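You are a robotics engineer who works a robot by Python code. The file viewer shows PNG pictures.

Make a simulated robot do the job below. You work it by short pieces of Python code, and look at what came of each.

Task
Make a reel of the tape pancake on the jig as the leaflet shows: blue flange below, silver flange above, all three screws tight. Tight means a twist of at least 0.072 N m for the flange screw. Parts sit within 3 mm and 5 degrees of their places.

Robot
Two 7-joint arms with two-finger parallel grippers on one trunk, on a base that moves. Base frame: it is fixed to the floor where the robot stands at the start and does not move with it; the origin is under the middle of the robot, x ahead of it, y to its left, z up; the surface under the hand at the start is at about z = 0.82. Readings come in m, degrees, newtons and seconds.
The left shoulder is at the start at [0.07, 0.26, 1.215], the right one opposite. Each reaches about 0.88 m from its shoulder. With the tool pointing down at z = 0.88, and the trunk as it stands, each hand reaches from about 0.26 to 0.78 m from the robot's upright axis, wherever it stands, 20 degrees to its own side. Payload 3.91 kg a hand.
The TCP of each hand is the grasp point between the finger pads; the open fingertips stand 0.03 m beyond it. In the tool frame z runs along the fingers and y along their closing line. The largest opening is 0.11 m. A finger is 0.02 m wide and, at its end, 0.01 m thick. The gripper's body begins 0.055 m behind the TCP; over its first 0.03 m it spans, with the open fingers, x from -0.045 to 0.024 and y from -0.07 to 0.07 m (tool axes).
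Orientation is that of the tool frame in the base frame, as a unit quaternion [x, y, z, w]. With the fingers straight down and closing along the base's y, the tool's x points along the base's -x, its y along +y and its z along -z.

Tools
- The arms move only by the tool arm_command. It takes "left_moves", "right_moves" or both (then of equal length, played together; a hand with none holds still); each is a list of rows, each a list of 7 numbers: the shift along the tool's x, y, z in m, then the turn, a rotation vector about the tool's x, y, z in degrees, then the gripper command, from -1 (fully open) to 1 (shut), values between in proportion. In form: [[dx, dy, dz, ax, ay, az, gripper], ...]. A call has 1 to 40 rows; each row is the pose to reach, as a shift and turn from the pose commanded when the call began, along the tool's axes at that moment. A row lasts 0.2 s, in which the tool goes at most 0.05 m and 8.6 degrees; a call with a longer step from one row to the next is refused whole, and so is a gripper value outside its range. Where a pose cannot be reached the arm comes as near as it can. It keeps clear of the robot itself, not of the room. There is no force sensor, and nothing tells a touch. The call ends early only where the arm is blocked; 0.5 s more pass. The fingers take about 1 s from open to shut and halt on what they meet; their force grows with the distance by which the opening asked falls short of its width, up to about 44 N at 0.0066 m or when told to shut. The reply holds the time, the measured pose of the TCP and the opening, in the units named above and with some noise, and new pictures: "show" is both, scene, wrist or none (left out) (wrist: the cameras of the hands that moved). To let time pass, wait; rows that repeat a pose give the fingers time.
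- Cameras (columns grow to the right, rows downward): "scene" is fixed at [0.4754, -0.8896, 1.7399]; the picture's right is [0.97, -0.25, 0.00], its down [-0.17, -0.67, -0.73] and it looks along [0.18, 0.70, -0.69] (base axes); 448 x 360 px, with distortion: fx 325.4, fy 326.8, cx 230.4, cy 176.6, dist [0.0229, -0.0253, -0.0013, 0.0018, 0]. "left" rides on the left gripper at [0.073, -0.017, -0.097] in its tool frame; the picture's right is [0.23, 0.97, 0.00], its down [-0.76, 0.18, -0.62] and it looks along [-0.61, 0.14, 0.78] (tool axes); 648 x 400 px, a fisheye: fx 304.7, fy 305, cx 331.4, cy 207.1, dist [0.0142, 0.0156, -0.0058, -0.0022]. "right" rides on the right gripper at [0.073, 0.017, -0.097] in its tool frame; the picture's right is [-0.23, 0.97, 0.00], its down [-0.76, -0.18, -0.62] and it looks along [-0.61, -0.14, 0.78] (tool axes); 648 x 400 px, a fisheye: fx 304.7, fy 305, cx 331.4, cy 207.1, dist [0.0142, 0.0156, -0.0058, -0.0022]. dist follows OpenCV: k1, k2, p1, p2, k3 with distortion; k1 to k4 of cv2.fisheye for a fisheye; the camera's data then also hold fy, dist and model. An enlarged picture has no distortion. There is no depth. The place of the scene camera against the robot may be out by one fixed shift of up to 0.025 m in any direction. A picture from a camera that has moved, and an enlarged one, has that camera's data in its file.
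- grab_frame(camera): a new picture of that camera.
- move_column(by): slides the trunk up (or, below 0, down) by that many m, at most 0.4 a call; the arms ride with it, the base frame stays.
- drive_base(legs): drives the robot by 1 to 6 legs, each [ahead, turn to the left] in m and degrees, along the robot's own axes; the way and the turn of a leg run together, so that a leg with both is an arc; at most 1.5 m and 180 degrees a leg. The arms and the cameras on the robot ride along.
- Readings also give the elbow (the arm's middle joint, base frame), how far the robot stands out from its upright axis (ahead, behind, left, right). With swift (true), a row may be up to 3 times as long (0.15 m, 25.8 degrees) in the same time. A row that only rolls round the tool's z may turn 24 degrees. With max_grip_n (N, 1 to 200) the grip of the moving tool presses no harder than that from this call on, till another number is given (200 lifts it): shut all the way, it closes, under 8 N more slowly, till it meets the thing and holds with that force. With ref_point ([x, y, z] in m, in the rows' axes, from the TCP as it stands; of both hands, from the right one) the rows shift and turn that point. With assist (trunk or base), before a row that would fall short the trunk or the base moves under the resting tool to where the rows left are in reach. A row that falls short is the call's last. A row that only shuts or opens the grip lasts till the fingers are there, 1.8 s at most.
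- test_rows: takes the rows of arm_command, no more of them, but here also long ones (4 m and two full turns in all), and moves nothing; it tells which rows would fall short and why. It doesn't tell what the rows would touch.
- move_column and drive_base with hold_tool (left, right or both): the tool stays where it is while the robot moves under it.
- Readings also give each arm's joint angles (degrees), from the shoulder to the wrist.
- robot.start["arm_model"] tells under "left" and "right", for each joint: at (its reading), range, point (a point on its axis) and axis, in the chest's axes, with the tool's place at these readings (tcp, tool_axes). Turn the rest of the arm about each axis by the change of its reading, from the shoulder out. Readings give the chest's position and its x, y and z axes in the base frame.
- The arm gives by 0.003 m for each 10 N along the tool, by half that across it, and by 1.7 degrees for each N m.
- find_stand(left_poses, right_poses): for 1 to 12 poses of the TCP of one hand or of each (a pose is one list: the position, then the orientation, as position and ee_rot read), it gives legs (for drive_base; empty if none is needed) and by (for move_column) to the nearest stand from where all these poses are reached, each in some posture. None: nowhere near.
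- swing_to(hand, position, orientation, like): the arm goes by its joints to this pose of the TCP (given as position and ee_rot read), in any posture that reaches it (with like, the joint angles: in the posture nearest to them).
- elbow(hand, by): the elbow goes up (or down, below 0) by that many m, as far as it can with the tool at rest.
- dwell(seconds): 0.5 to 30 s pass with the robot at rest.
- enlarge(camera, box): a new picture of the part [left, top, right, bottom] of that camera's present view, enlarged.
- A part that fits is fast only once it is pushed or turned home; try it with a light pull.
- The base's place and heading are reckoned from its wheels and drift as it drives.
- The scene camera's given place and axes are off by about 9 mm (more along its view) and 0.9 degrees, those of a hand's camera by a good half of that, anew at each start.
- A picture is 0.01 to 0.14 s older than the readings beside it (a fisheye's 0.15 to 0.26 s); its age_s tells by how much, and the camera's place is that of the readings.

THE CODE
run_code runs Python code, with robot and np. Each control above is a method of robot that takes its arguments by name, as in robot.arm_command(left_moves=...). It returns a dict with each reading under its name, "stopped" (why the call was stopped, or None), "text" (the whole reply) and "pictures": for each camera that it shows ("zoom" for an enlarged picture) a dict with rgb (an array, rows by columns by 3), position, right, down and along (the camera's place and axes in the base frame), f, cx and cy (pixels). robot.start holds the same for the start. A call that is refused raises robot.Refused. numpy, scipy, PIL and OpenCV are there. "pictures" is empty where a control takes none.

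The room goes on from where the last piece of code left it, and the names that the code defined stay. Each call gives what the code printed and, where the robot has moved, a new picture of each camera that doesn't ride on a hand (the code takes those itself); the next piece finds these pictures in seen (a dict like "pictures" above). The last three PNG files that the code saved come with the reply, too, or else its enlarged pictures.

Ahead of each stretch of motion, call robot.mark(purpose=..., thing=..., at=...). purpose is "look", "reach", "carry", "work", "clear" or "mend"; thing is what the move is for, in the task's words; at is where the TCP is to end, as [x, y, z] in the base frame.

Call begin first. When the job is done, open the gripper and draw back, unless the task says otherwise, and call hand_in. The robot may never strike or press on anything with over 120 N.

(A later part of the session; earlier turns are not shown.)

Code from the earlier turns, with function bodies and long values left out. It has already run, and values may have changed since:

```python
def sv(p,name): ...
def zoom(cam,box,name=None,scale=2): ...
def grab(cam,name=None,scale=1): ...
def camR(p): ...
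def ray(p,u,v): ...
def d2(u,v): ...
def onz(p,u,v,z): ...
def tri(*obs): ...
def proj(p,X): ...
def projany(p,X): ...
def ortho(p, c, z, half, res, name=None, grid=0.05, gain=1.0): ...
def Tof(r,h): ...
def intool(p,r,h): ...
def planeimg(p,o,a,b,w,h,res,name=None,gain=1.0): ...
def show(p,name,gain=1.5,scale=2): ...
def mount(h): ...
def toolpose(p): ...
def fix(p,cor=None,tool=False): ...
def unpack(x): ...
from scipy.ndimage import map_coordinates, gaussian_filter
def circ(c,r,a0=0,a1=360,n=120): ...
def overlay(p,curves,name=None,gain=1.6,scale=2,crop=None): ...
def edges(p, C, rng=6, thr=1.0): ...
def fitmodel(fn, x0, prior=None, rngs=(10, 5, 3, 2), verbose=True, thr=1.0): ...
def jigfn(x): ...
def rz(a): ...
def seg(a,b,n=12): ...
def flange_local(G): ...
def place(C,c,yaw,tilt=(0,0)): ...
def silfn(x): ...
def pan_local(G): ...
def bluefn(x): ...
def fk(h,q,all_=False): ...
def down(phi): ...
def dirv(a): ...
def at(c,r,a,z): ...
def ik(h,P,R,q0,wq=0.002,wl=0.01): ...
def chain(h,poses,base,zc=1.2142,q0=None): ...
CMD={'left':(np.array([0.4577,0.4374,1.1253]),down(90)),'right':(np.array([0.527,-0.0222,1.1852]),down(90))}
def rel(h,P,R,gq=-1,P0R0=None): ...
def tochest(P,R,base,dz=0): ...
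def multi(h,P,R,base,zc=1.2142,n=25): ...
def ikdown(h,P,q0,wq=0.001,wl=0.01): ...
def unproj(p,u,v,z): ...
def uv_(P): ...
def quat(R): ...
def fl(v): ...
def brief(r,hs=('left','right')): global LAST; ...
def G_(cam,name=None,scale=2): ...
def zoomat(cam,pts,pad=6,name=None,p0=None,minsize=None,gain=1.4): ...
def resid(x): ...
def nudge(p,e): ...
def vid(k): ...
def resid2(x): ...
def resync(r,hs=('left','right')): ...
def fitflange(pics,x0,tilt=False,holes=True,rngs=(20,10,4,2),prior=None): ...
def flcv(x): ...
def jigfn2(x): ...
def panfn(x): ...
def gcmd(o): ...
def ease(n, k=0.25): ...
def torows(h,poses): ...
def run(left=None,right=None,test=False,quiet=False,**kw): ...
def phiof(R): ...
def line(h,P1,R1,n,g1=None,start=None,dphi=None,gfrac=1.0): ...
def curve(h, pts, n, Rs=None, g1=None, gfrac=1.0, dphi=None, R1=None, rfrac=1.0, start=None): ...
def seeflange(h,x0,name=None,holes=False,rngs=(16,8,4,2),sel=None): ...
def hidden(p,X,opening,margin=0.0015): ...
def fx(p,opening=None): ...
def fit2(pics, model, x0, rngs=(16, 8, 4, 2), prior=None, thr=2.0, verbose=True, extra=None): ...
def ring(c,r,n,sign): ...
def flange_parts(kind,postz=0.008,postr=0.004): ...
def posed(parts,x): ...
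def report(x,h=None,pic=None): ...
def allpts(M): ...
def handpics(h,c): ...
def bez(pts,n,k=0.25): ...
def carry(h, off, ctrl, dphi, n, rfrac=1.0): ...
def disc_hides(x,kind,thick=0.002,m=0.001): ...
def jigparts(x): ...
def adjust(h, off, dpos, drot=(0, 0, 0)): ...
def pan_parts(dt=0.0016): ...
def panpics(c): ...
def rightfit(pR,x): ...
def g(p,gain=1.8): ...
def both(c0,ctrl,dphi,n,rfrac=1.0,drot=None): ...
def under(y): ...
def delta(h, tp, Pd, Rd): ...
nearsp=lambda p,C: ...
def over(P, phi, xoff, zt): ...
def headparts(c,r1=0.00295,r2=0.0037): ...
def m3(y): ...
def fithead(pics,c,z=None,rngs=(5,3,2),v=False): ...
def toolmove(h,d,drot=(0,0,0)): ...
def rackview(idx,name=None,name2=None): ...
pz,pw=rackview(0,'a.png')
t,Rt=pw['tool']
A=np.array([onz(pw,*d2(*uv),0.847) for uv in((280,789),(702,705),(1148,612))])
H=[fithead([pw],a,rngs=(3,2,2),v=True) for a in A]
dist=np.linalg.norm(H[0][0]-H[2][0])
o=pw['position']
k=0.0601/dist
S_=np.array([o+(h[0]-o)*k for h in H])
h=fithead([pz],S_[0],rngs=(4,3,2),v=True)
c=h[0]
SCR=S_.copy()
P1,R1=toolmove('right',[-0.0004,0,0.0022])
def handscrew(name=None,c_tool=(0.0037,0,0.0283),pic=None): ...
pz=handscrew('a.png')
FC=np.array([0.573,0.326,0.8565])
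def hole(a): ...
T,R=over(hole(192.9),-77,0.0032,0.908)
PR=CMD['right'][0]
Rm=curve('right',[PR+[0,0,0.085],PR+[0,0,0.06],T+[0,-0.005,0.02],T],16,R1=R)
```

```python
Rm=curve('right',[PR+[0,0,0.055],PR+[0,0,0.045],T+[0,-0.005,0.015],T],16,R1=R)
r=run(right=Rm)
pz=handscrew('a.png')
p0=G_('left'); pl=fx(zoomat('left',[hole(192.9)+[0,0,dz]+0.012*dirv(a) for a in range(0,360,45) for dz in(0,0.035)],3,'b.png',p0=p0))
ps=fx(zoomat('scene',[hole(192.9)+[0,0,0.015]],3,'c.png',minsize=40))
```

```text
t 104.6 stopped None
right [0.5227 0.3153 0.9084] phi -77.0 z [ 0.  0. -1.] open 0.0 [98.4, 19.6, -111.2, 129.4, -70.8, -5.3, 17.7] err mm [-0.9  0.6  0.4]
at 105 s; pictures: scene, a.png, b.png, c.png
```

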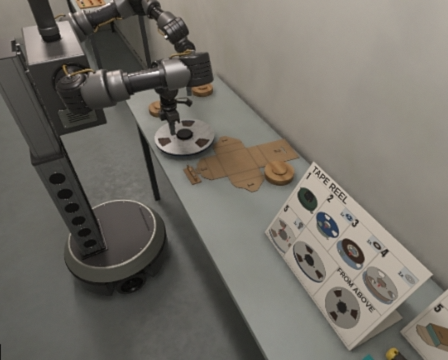

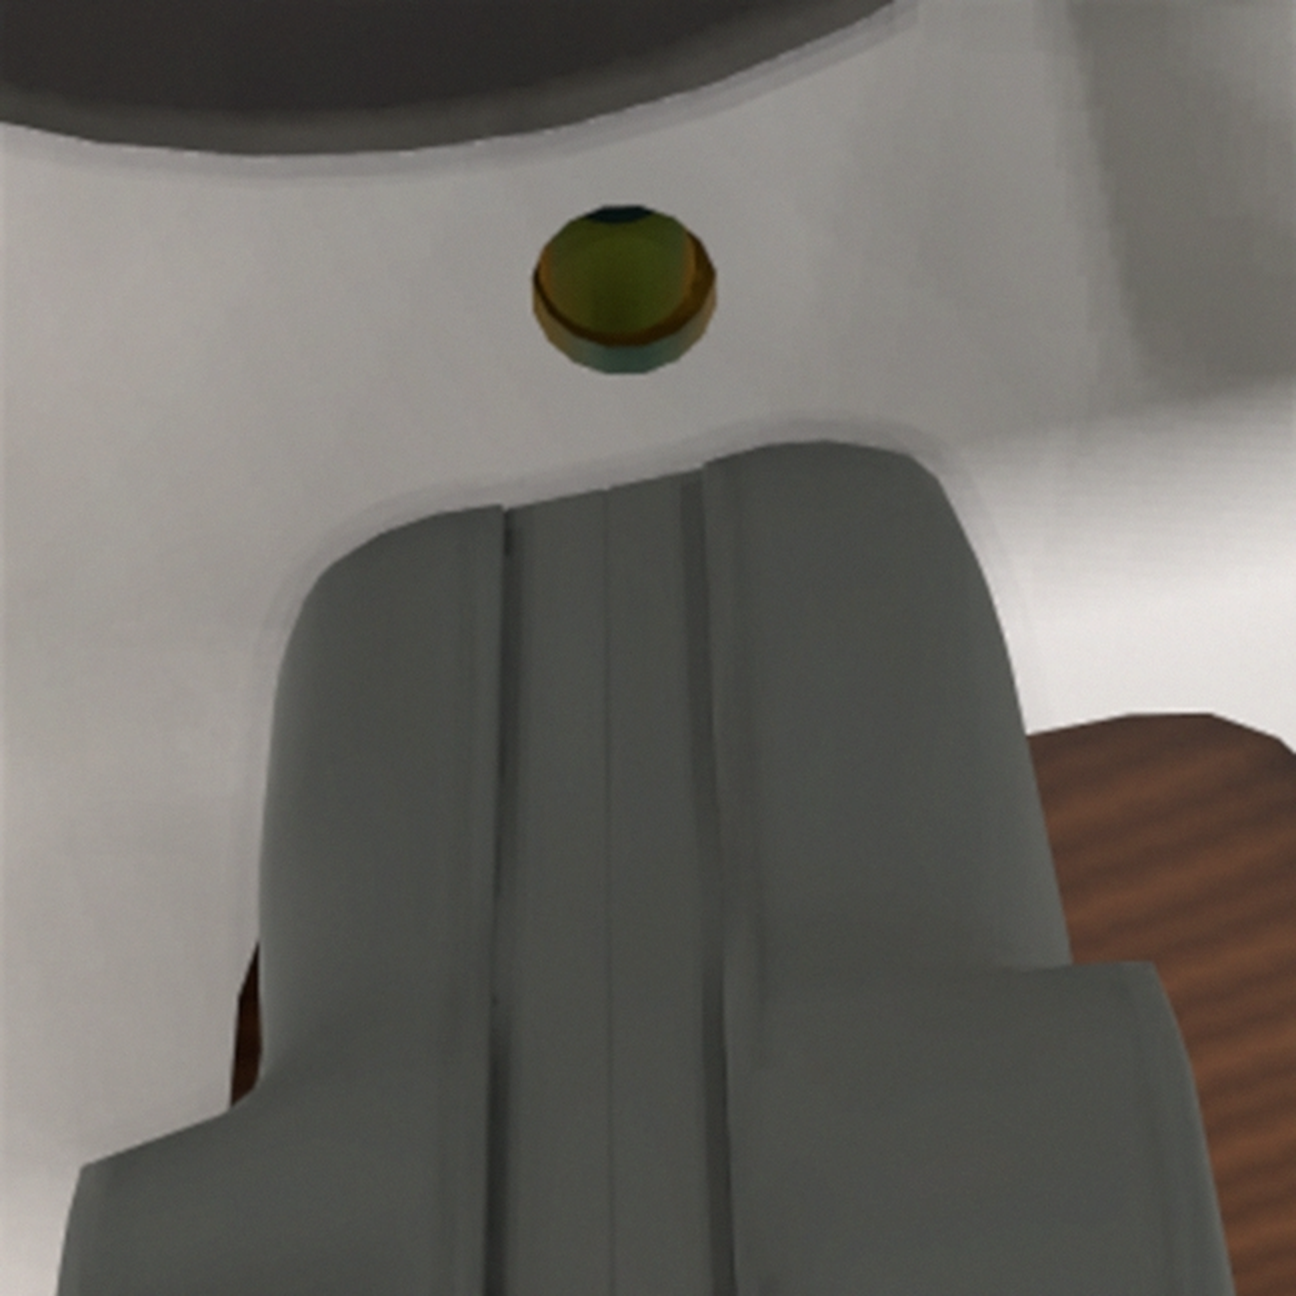

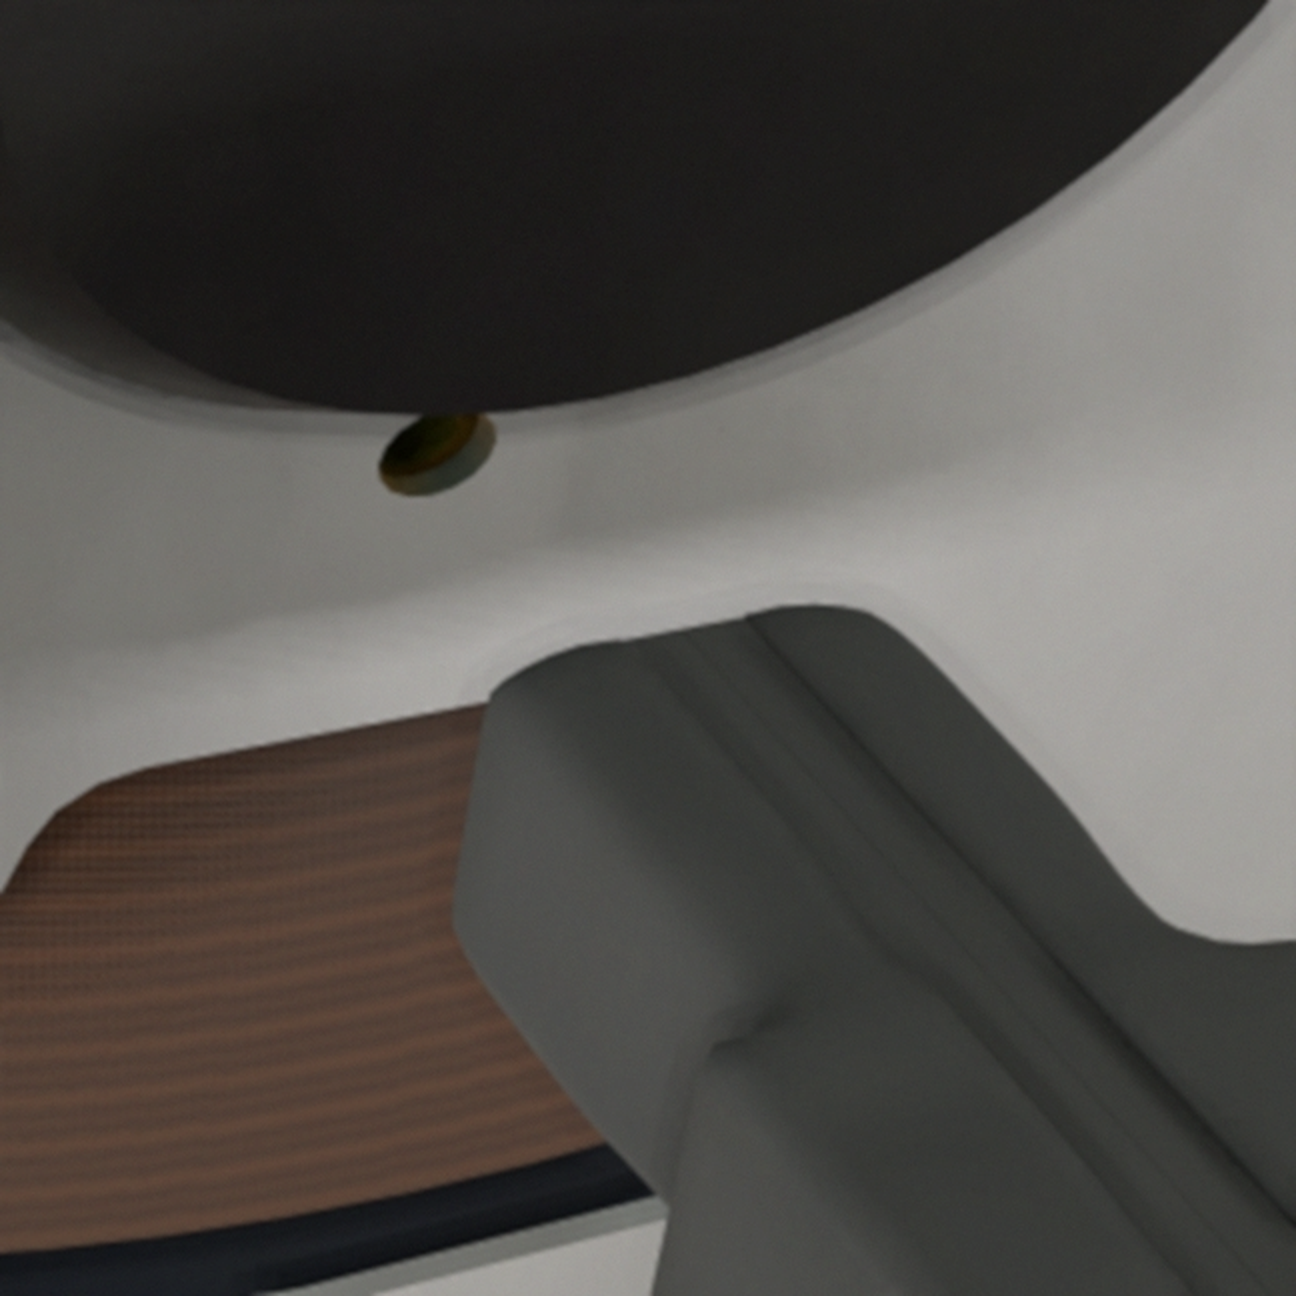

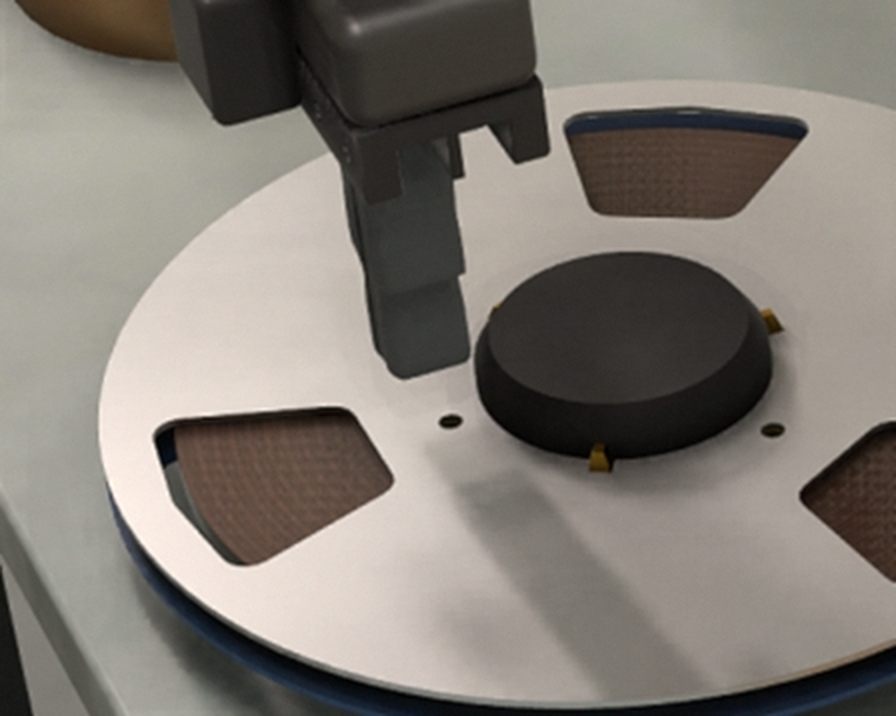

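```python
ps=fx(zoomat('scene',SCR,3,'a.png',minsize=50))
ps2=fx(zoomat('scene',np.vstack([SCR,circ(FC,0.14)]),10,'b.png'))
G_('right','c.png');
```

```text
at 105 s; pictures: a.png, b.png, c.png
```

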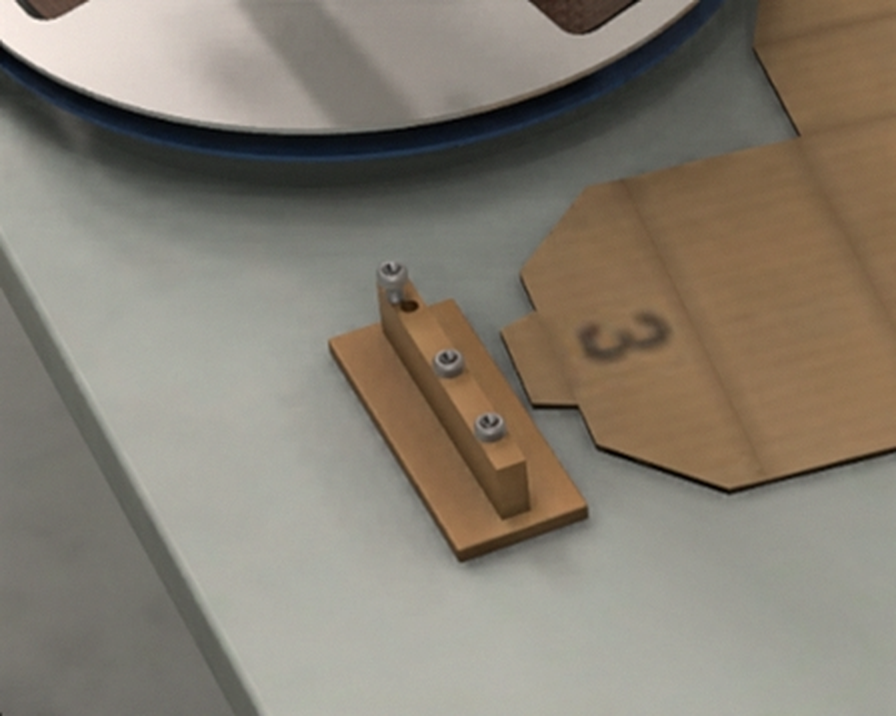

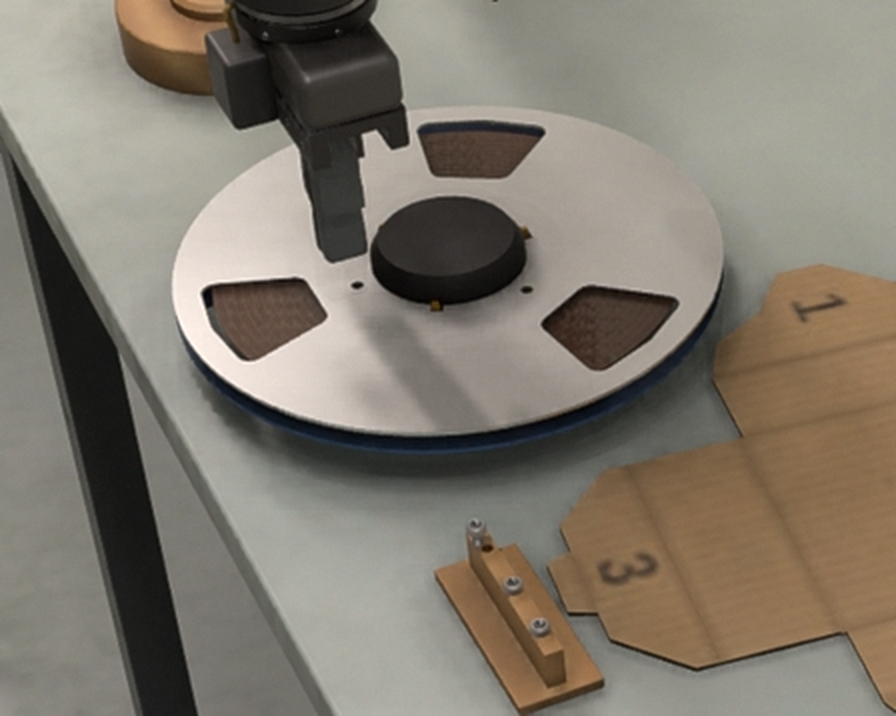

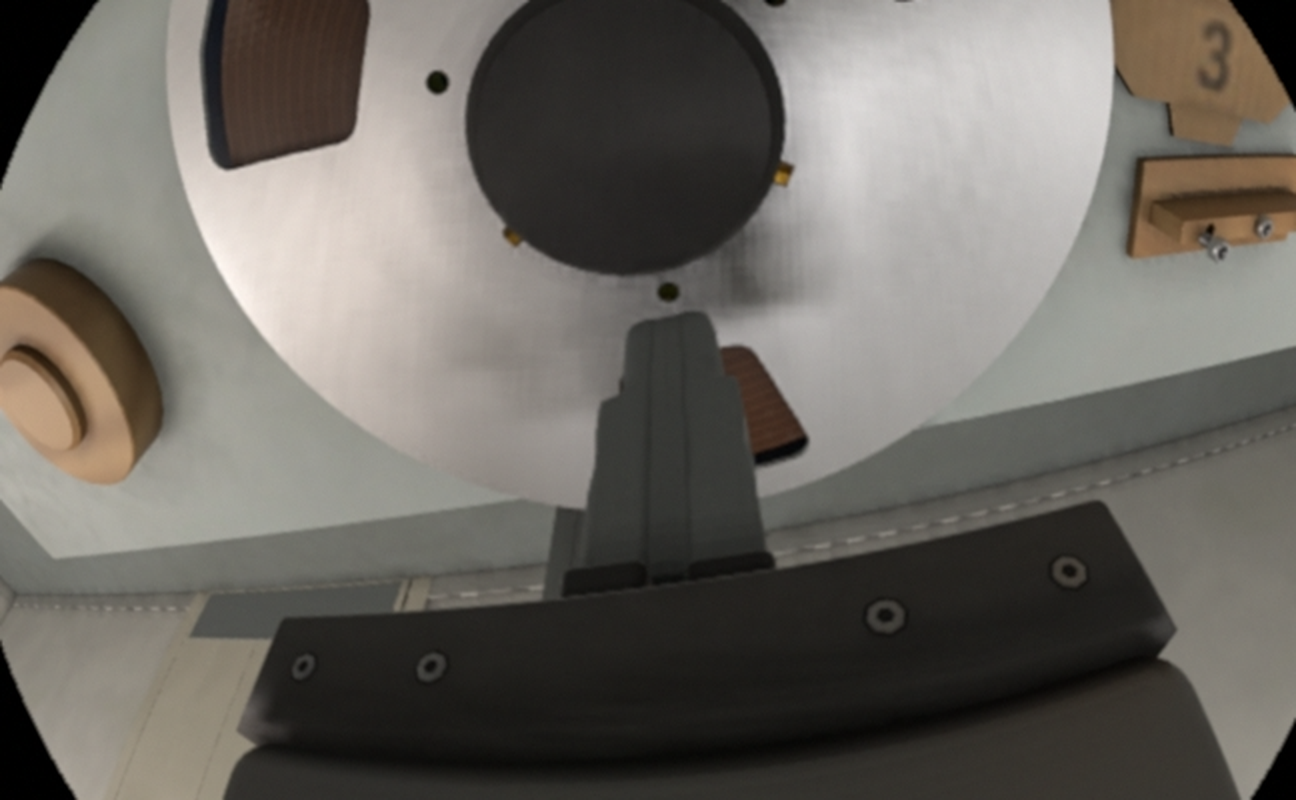

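```python
c=SCR[0]+[-0.004,0,0.004]
ps=fx(zoomat('scene',[c],3,'a.png',minsize=24))
pr=fx(zoomat('right',[c],3,'b.png',minsize=30))
pl=fx(zoomat('left',[c],3,'c.png',minsize=30))
```

```text
at 105 s; pictures: a.png, b.png, c.png
```

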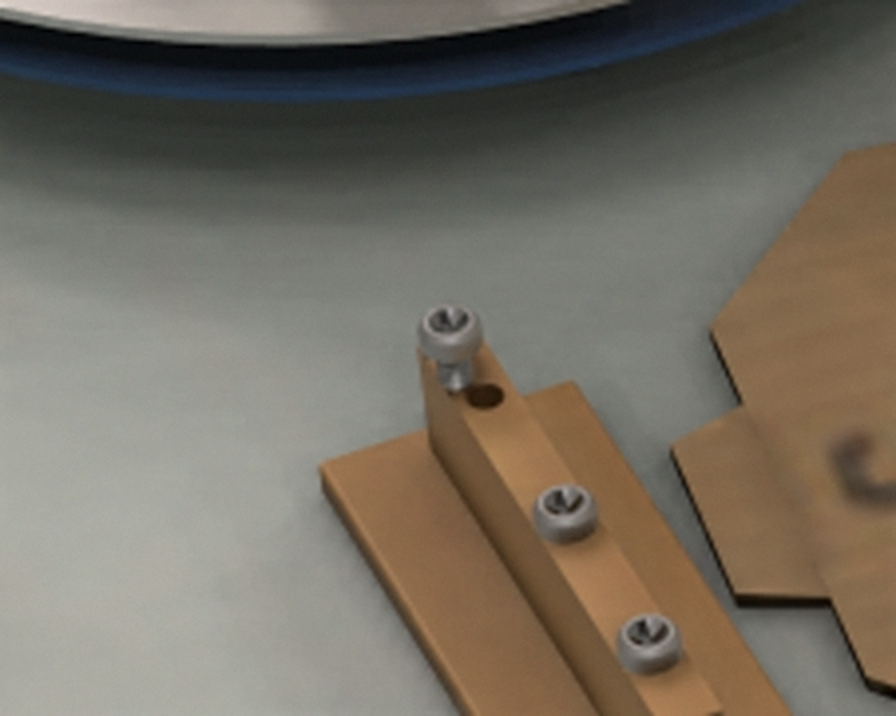

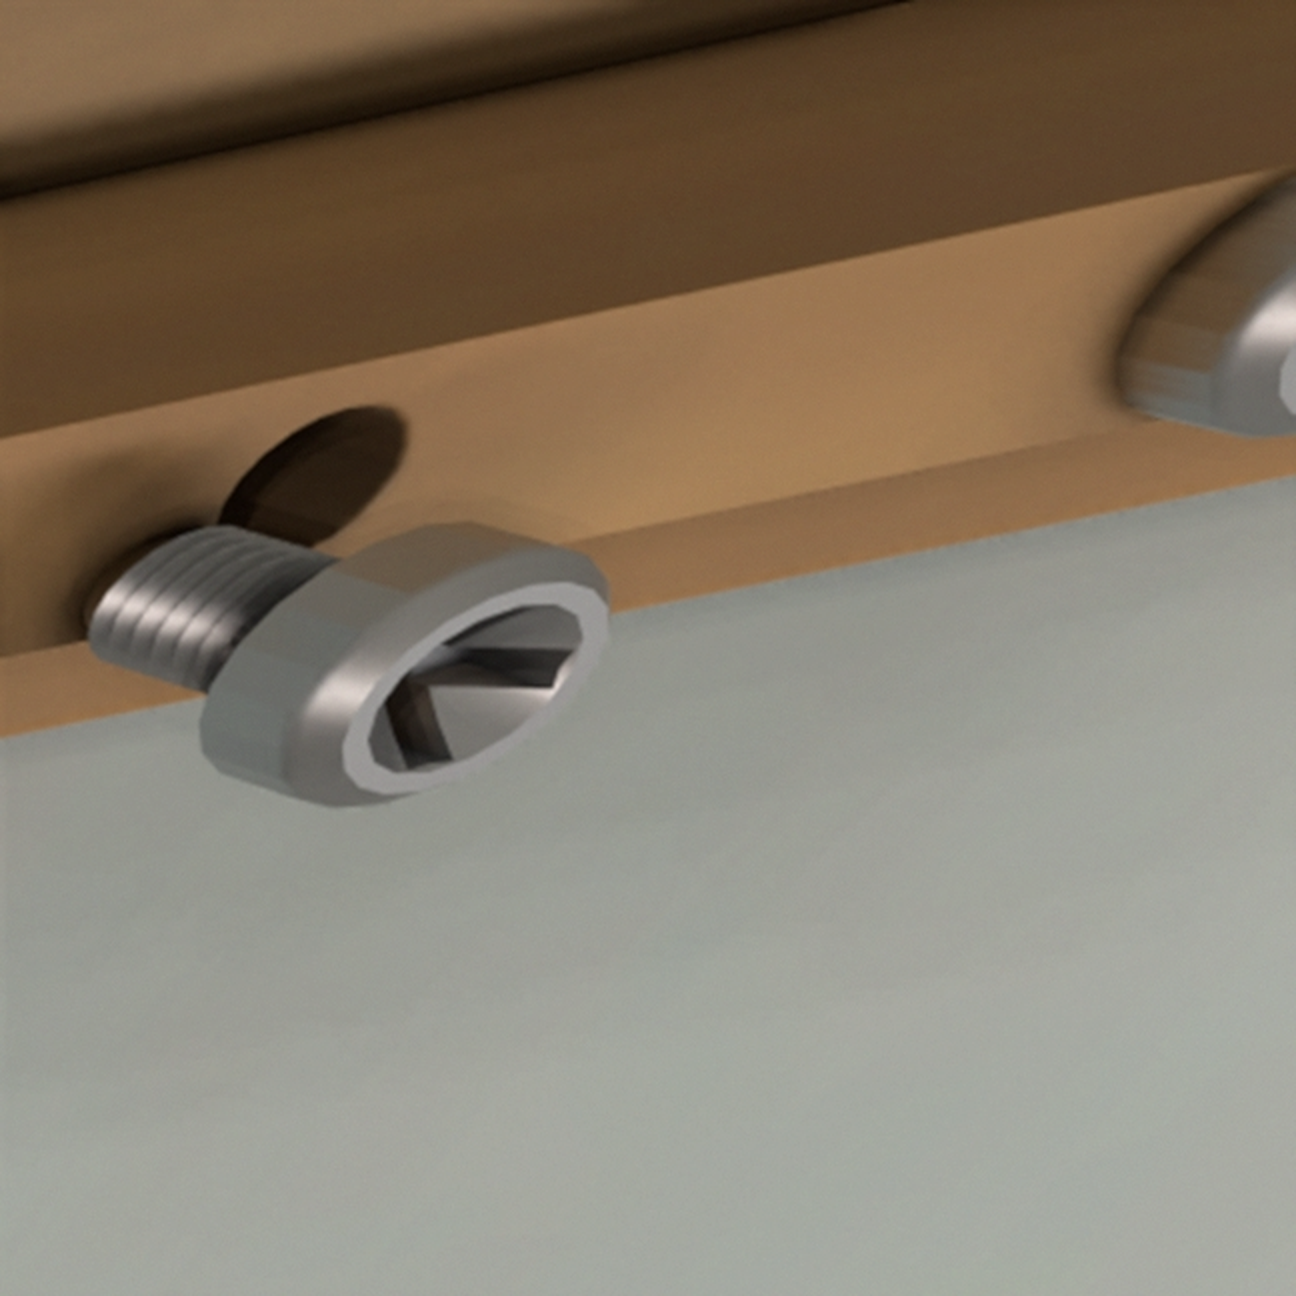

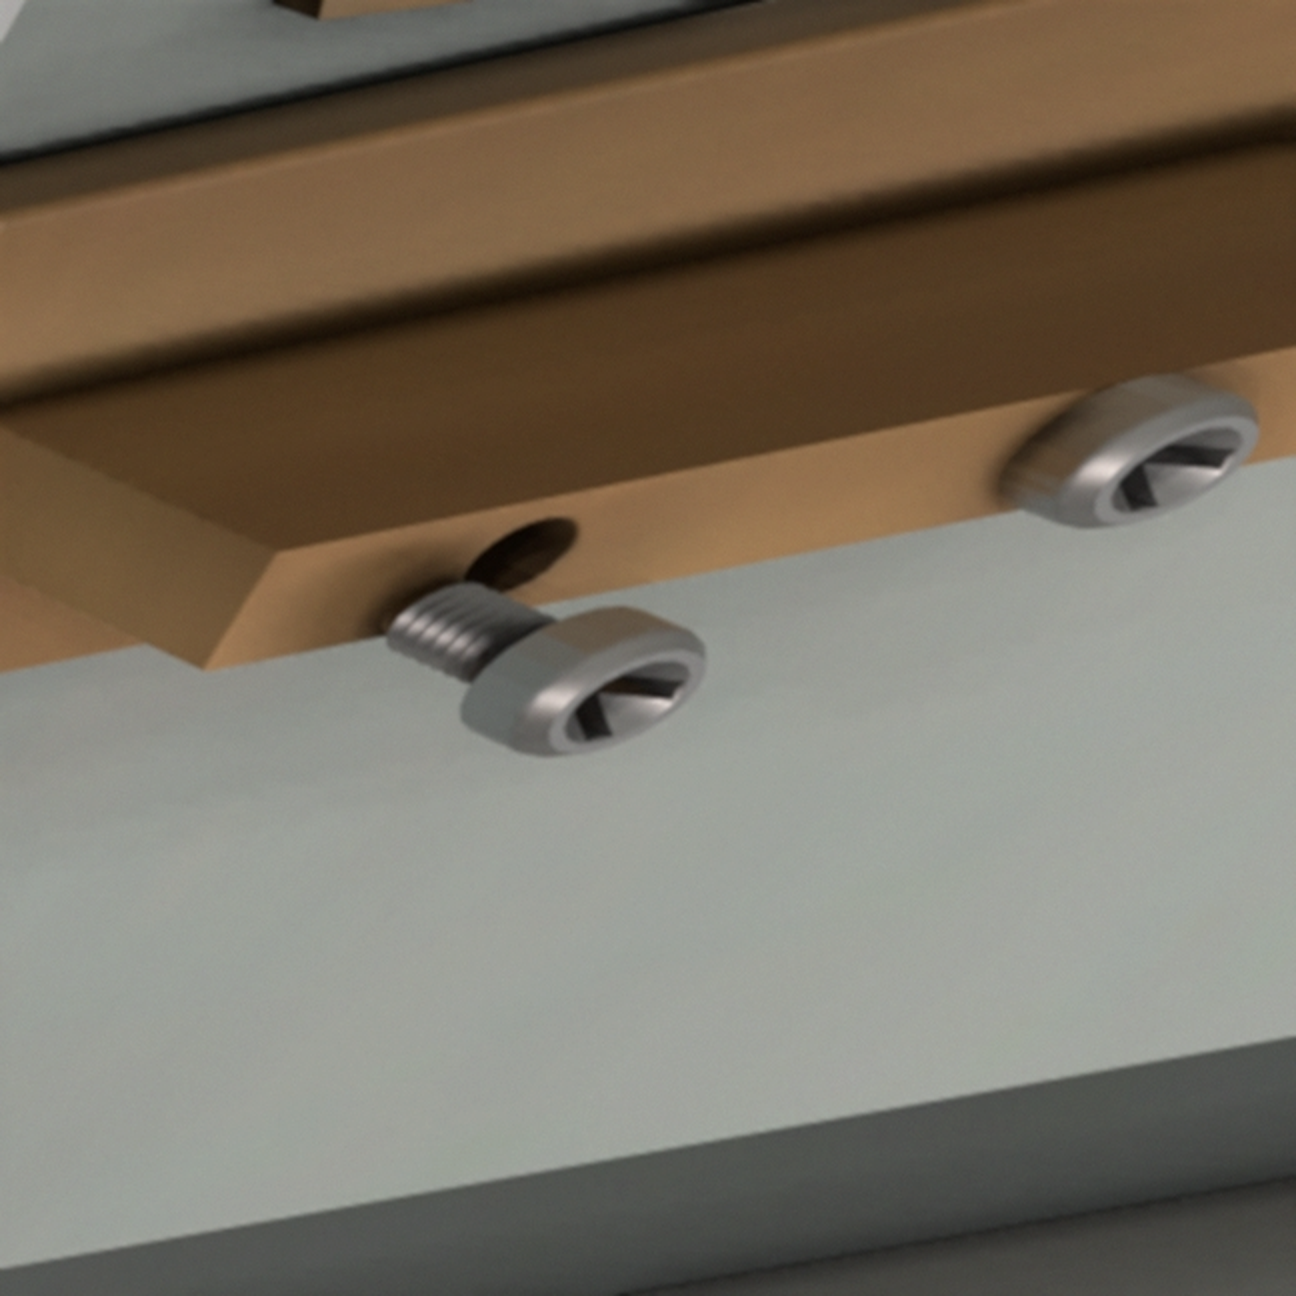

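```python
Xh,e_=tri((pr,d2(476,688)),(pl,d2(626,703)),(ps,d2(449,320))); print(Xh,e_)
hole0=tri((pr,d2(313,480)),(pl,d2(522,556)),(ps,d2(484,396))); print(hole0)
d=Xh-hole0[0]; print(d*1000)
S0_=np.array([0.5579,0.1218,0.8473-0.0039])+d; print(S0_)
T,R=over(S0_,-77,0.0035,0.899); PR=CMD['right'][0]
robot.mark(purpose='mend',thing='flange screw',at=fl(T-[0,0,0.017]))
r=run(right=curve('right',[PR+[0,-0.03,0.012],T+[0,0.005,0.02],T],11,R1=R,g1=gcmd(0.019),gfrac=0.7))
q0=G_('right'); pz=fx(zoomat('right',[S0_+[0,0,dz]+0.016*dirv(a) for a in range(0,360,45) for dz in(-0.01,0.012)],3,'a.png',p0=q0,gain=1.6))
pw=fx(zoomat('right',np.vstack([SCR+0.014,SCR-0.014,[S0_+0.01]]),10,'b.png',p0=q0,gain=1.6))
```

```text
[0.5541 0.1255 0.8538] [0.0019, 0.0021, 0.0012]
(array([0.5576, 0.1219, 0.8416]), [0.002, 0.0022, 0.001])
[-3.5361  3.6189 12.1573]
[0.5544 0.1254 0.8556]
t 107.3 stopped None
right [0.5525 0.1237 0.9   ] phi -76.9 z [-0.004 -0.    -1.   ] open 0.0192 [100.4, 54.5, -117.9, 134.0, -71.8, -8.6, -13.3] err mm [ 1.5 -0.9  1. ]
at 107 s; pictures: scene, a.png, b.png
```

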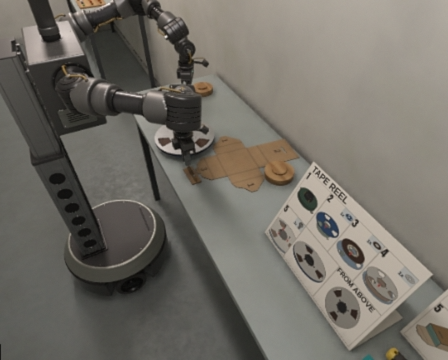

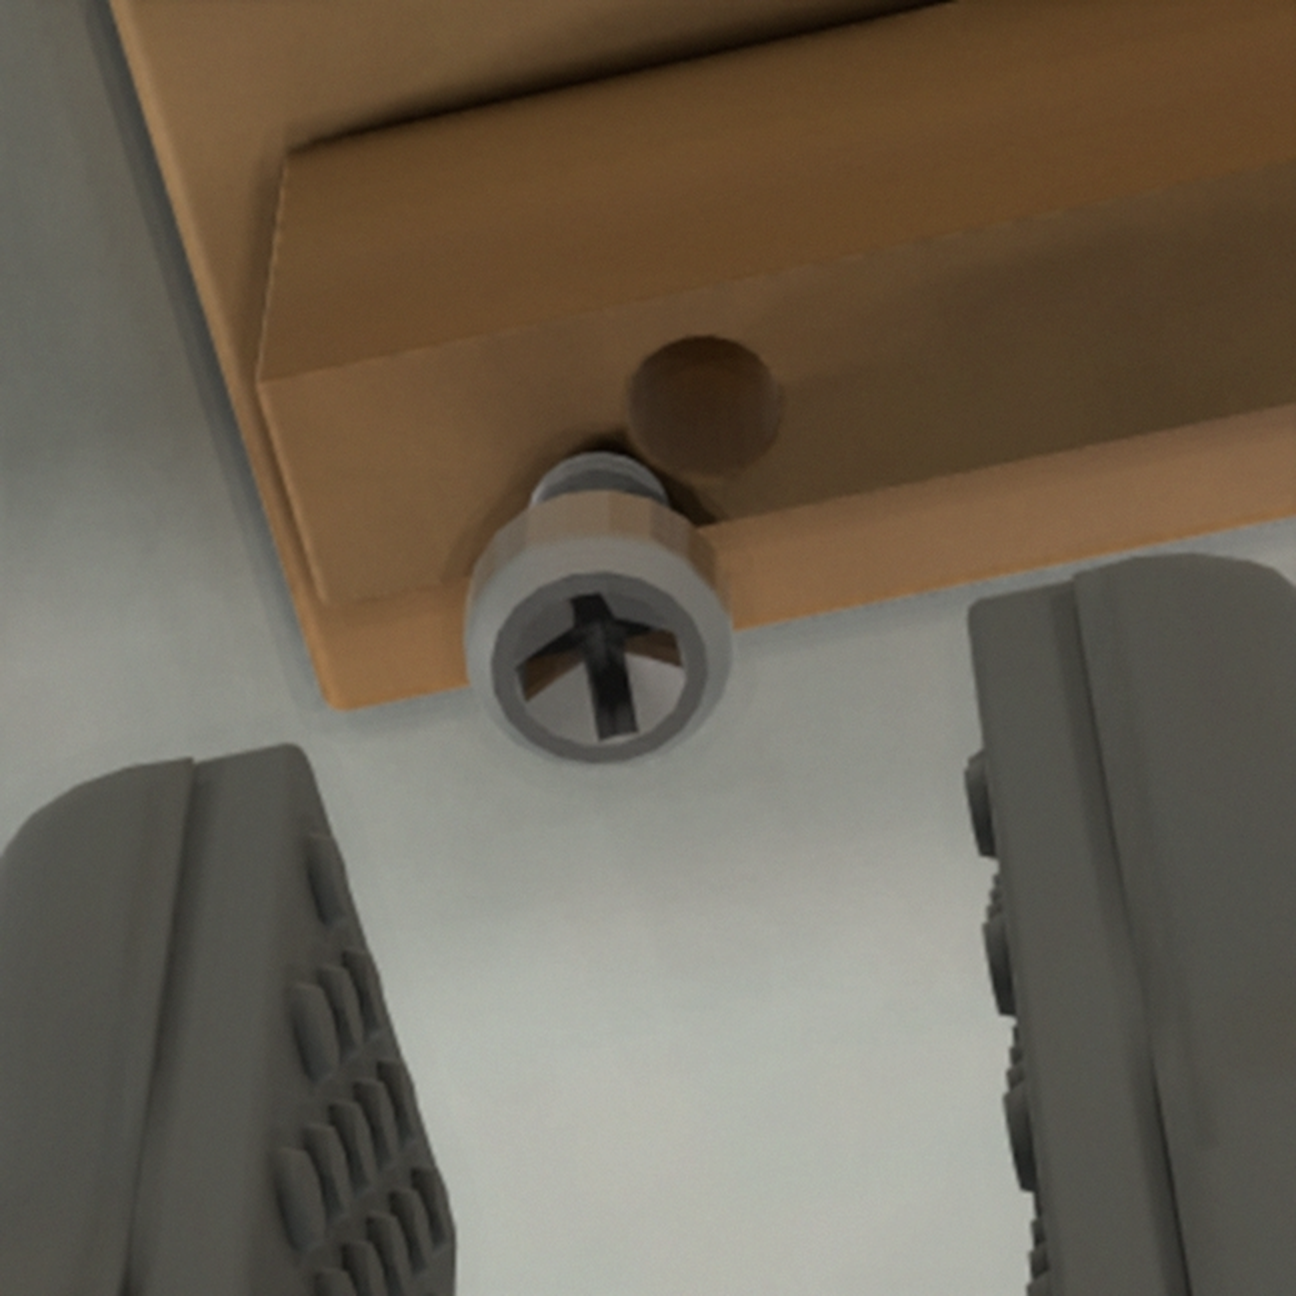

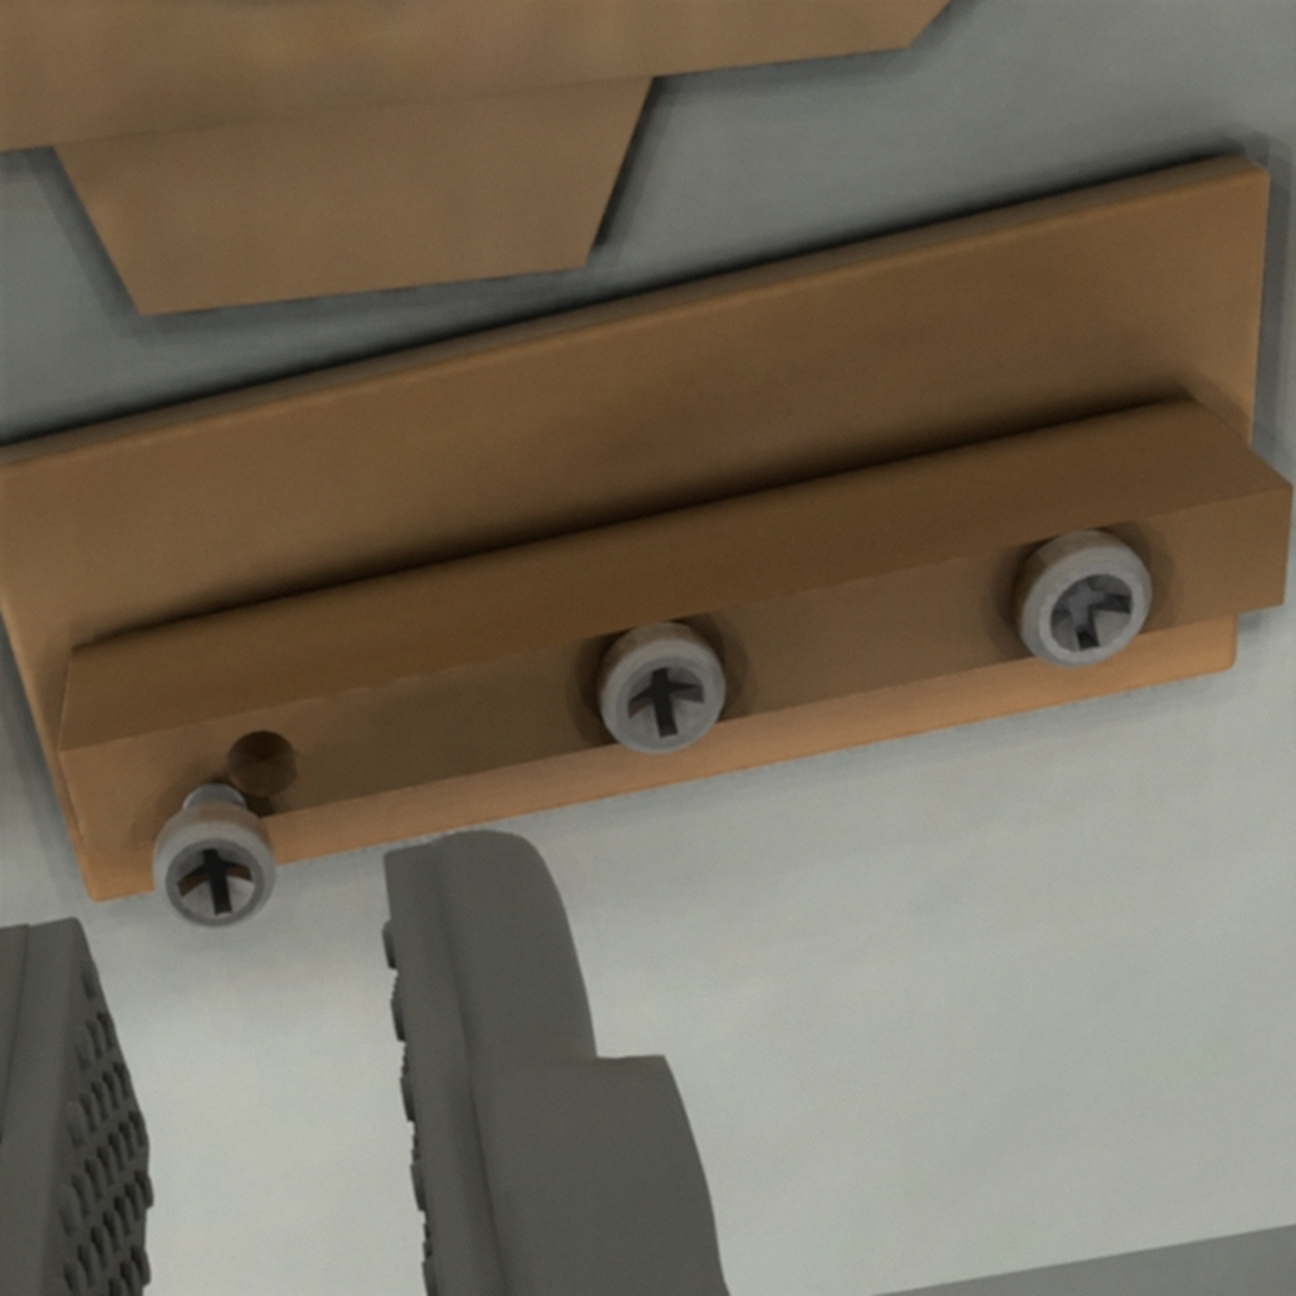

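```python
def headfit3(p,uv,z,rngs=(3,2,2)):
    return fithead([p],onz(p,*d2(*uv),z),rngs=rngs)
def rackdepth(pw,uv_hole,uv_last):
    z=0.8434
    hh=fit2([pw],lambda y:[ring(np.array([y[0],y[1],z]),y[2],60,0)],[*onz(pw,*d2(*uv_hole),z)[:2],0.0027],rngs=(3,2,2),thr=0.7,verbose=False)
    hl=headfit3(pw,uv_last,z+0.0039)[0]; o=pw['position']
    k=0.06/np.linalg.norm(hh[:2]-hl[:2]); return o+(np.r_[hh[:2],z]-o)*k,o+(hl-o)*k,hh[2]*k
H0,Hl,hr=rackdepth(pw,(263,763),(1090,612)); print(H0,Hl,hr)
t,Rt=pz['tool']
c,rr=headfit3(pz,(599,668),H0[2]+0.012,(4,3,2)); print(c,rr,'tool mm',Rt.T@(c-t)*1000)
overlay(pz,[allpts(headparts(c,rr*0.8,rr)),circ(c-[0,0,0.0039],0.0045,n=60),circ(c-[0,0,0.0115],0.0025,n=40),circ(H0,hr,n=40)],'a.png');
```

```text
[0.558  0.1234 0.845 ] [0.5712 0.0649 0.8488] 0.002701047545433426
[0.5545 0.127  0.857 ] 0.0035925298875339466 tool mm [ 3.1094 -2.4975 42.8594]
at 107 s; pictures: a.png
```

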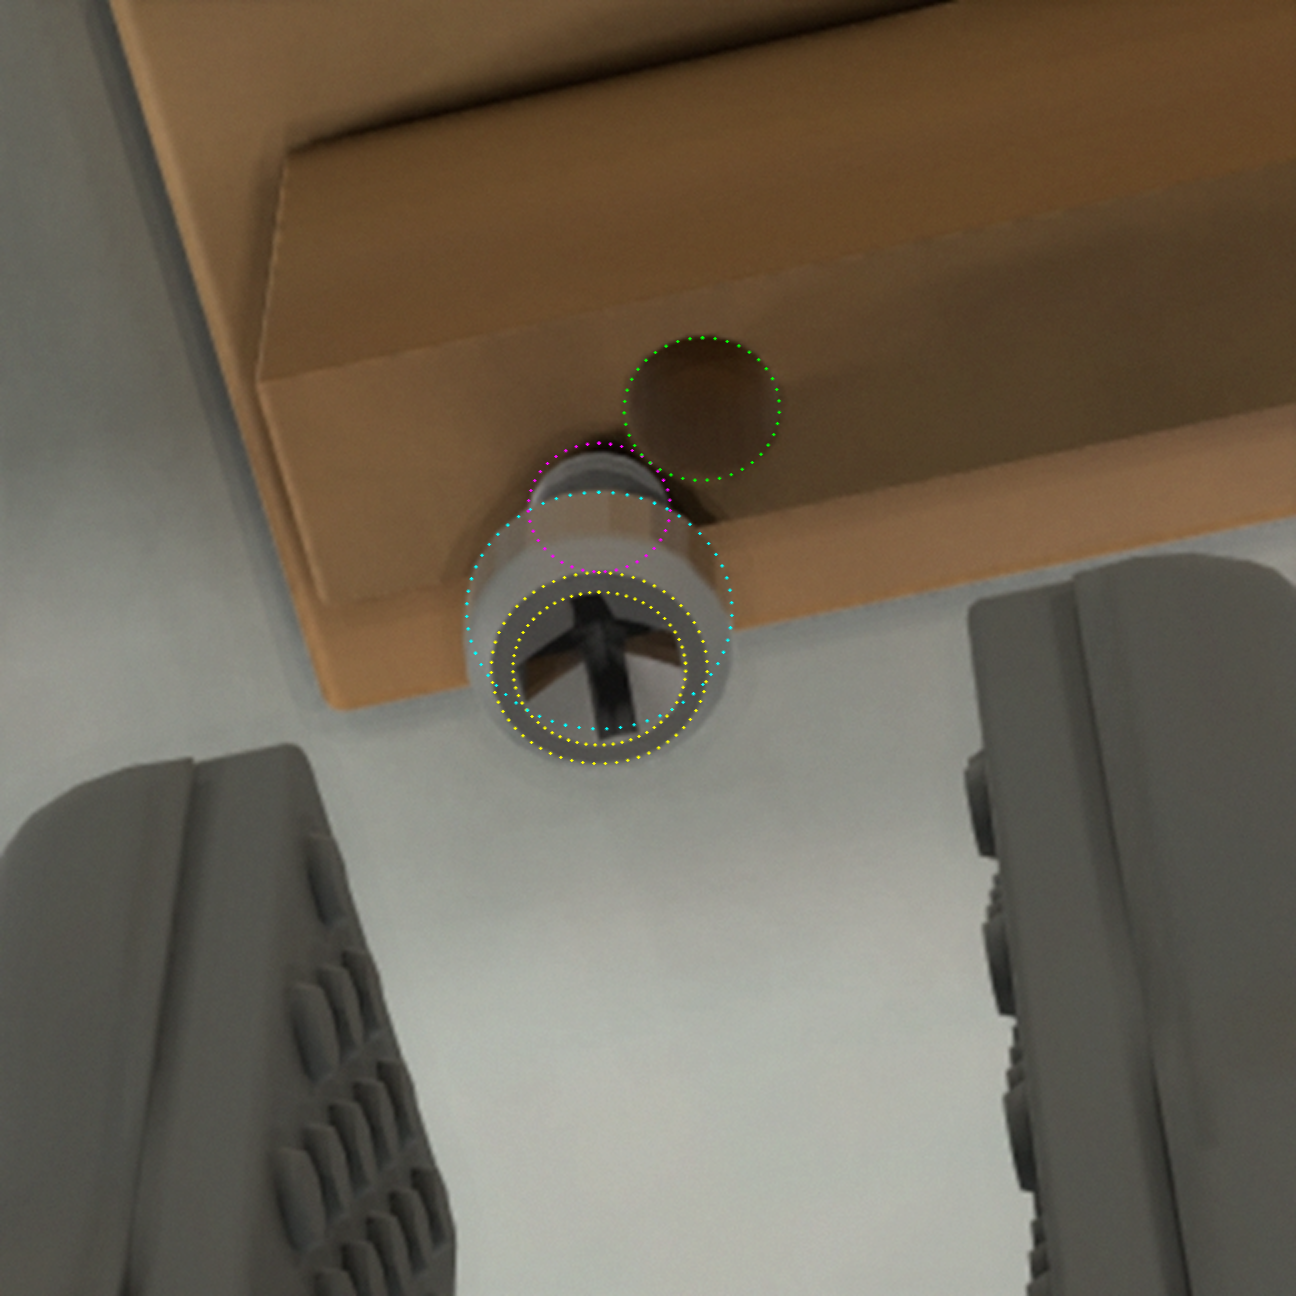

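```python
def findhead(p,c0,span=0.004,zs=(0,),R_=0.0036):
    if '_s' not in p: edges(p,circ(c0,0.003),3)
    S=p['_s']; a=np.linspace(0,2*np.pi,48,endpoint=False); U=np.stack([np.cos(a),np.sin(a),0*a],1); best=None
    gx=np.arange(-span,span+1e-9,0.00012)
    for dz in zs:
        C=np.array(c0)+np.stack(np.broadcast_arrays(gx[:,None],gx[None,:],dz),-1).reshape(-1,3)
        def smp(r):
            uv=projany(p,C[:,None,:]+r*U[None]); return np.stack([map_coordinates(S[...,k],[uv[...,1],uv[...,0]],order=1,mode='nearest') for k in range(3)],-1)
        i1,i2,o1,o2=[smp(r) for r in(R_*0.8-0.00016,R_*0.8+0.00016,R_-0.00016,R_+0.00016)]
        sc=np.sqrt(np.linalg.norm(i1-i2,axis=2)).mean(1)+np.sqrt(np.linalg.norm(o1-o2,axis=2)).mean(1)-1.5*np.sqrt(np.linalg.norm(i2-o1,axis=2)).mean(1)-0.1*o1.std(1).mean(1)
        k=sc.argmax()
        if best is None or sc[k]>best[0]: best=(sc[k],C[k])
    c,rr=fithead([p],best[1],rngs=(3,2,2)); o=p['position']
    return c,rr,o+(c-o)*R_/rr
def toolmm(p,X): t,R=p['tool']; return (R.T@(X-t)*1000).round(2)
c_,rr,cs=findhead(pz,c+[0.002,0.001,0]); print(toolmm(pz,c_),rr,toolmm(pz,cs))
P1,R1=toolmove('right',[-0.0002,-0.0025,0.0176])
r=run(right=curve('right',[P1+[0,0,0.013],P1],7))
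pz=handscrew(); c_,rr,cs=findhead(pz,c); print(toolmm(pz,c_),rr,toolmm(pz,cs))
overlay(pz,[allpts(headparts(c_,rr*0.8,rr))],'a.png');
```

```text
[ 3.11 -2.5  42.86] 0.003592799154157361 [ 2.96 -2.53 43.13]
t 109.1 stopped None
right [0.5505 0.1272 0.8809] phi -76.9 z [-0.004 -0.    -1.   ] open 0.0192 [97.3, 53.2, -119.3, 132.4, -69.4, -12.1, -14.0] err mm [ 0.3  0.2 -0.5]
[ 4.63  2.12 25.45] 0.003576762764477995 [ 4.16  2.04 26.23]
at 109 s; pictures: scene, a.png
```

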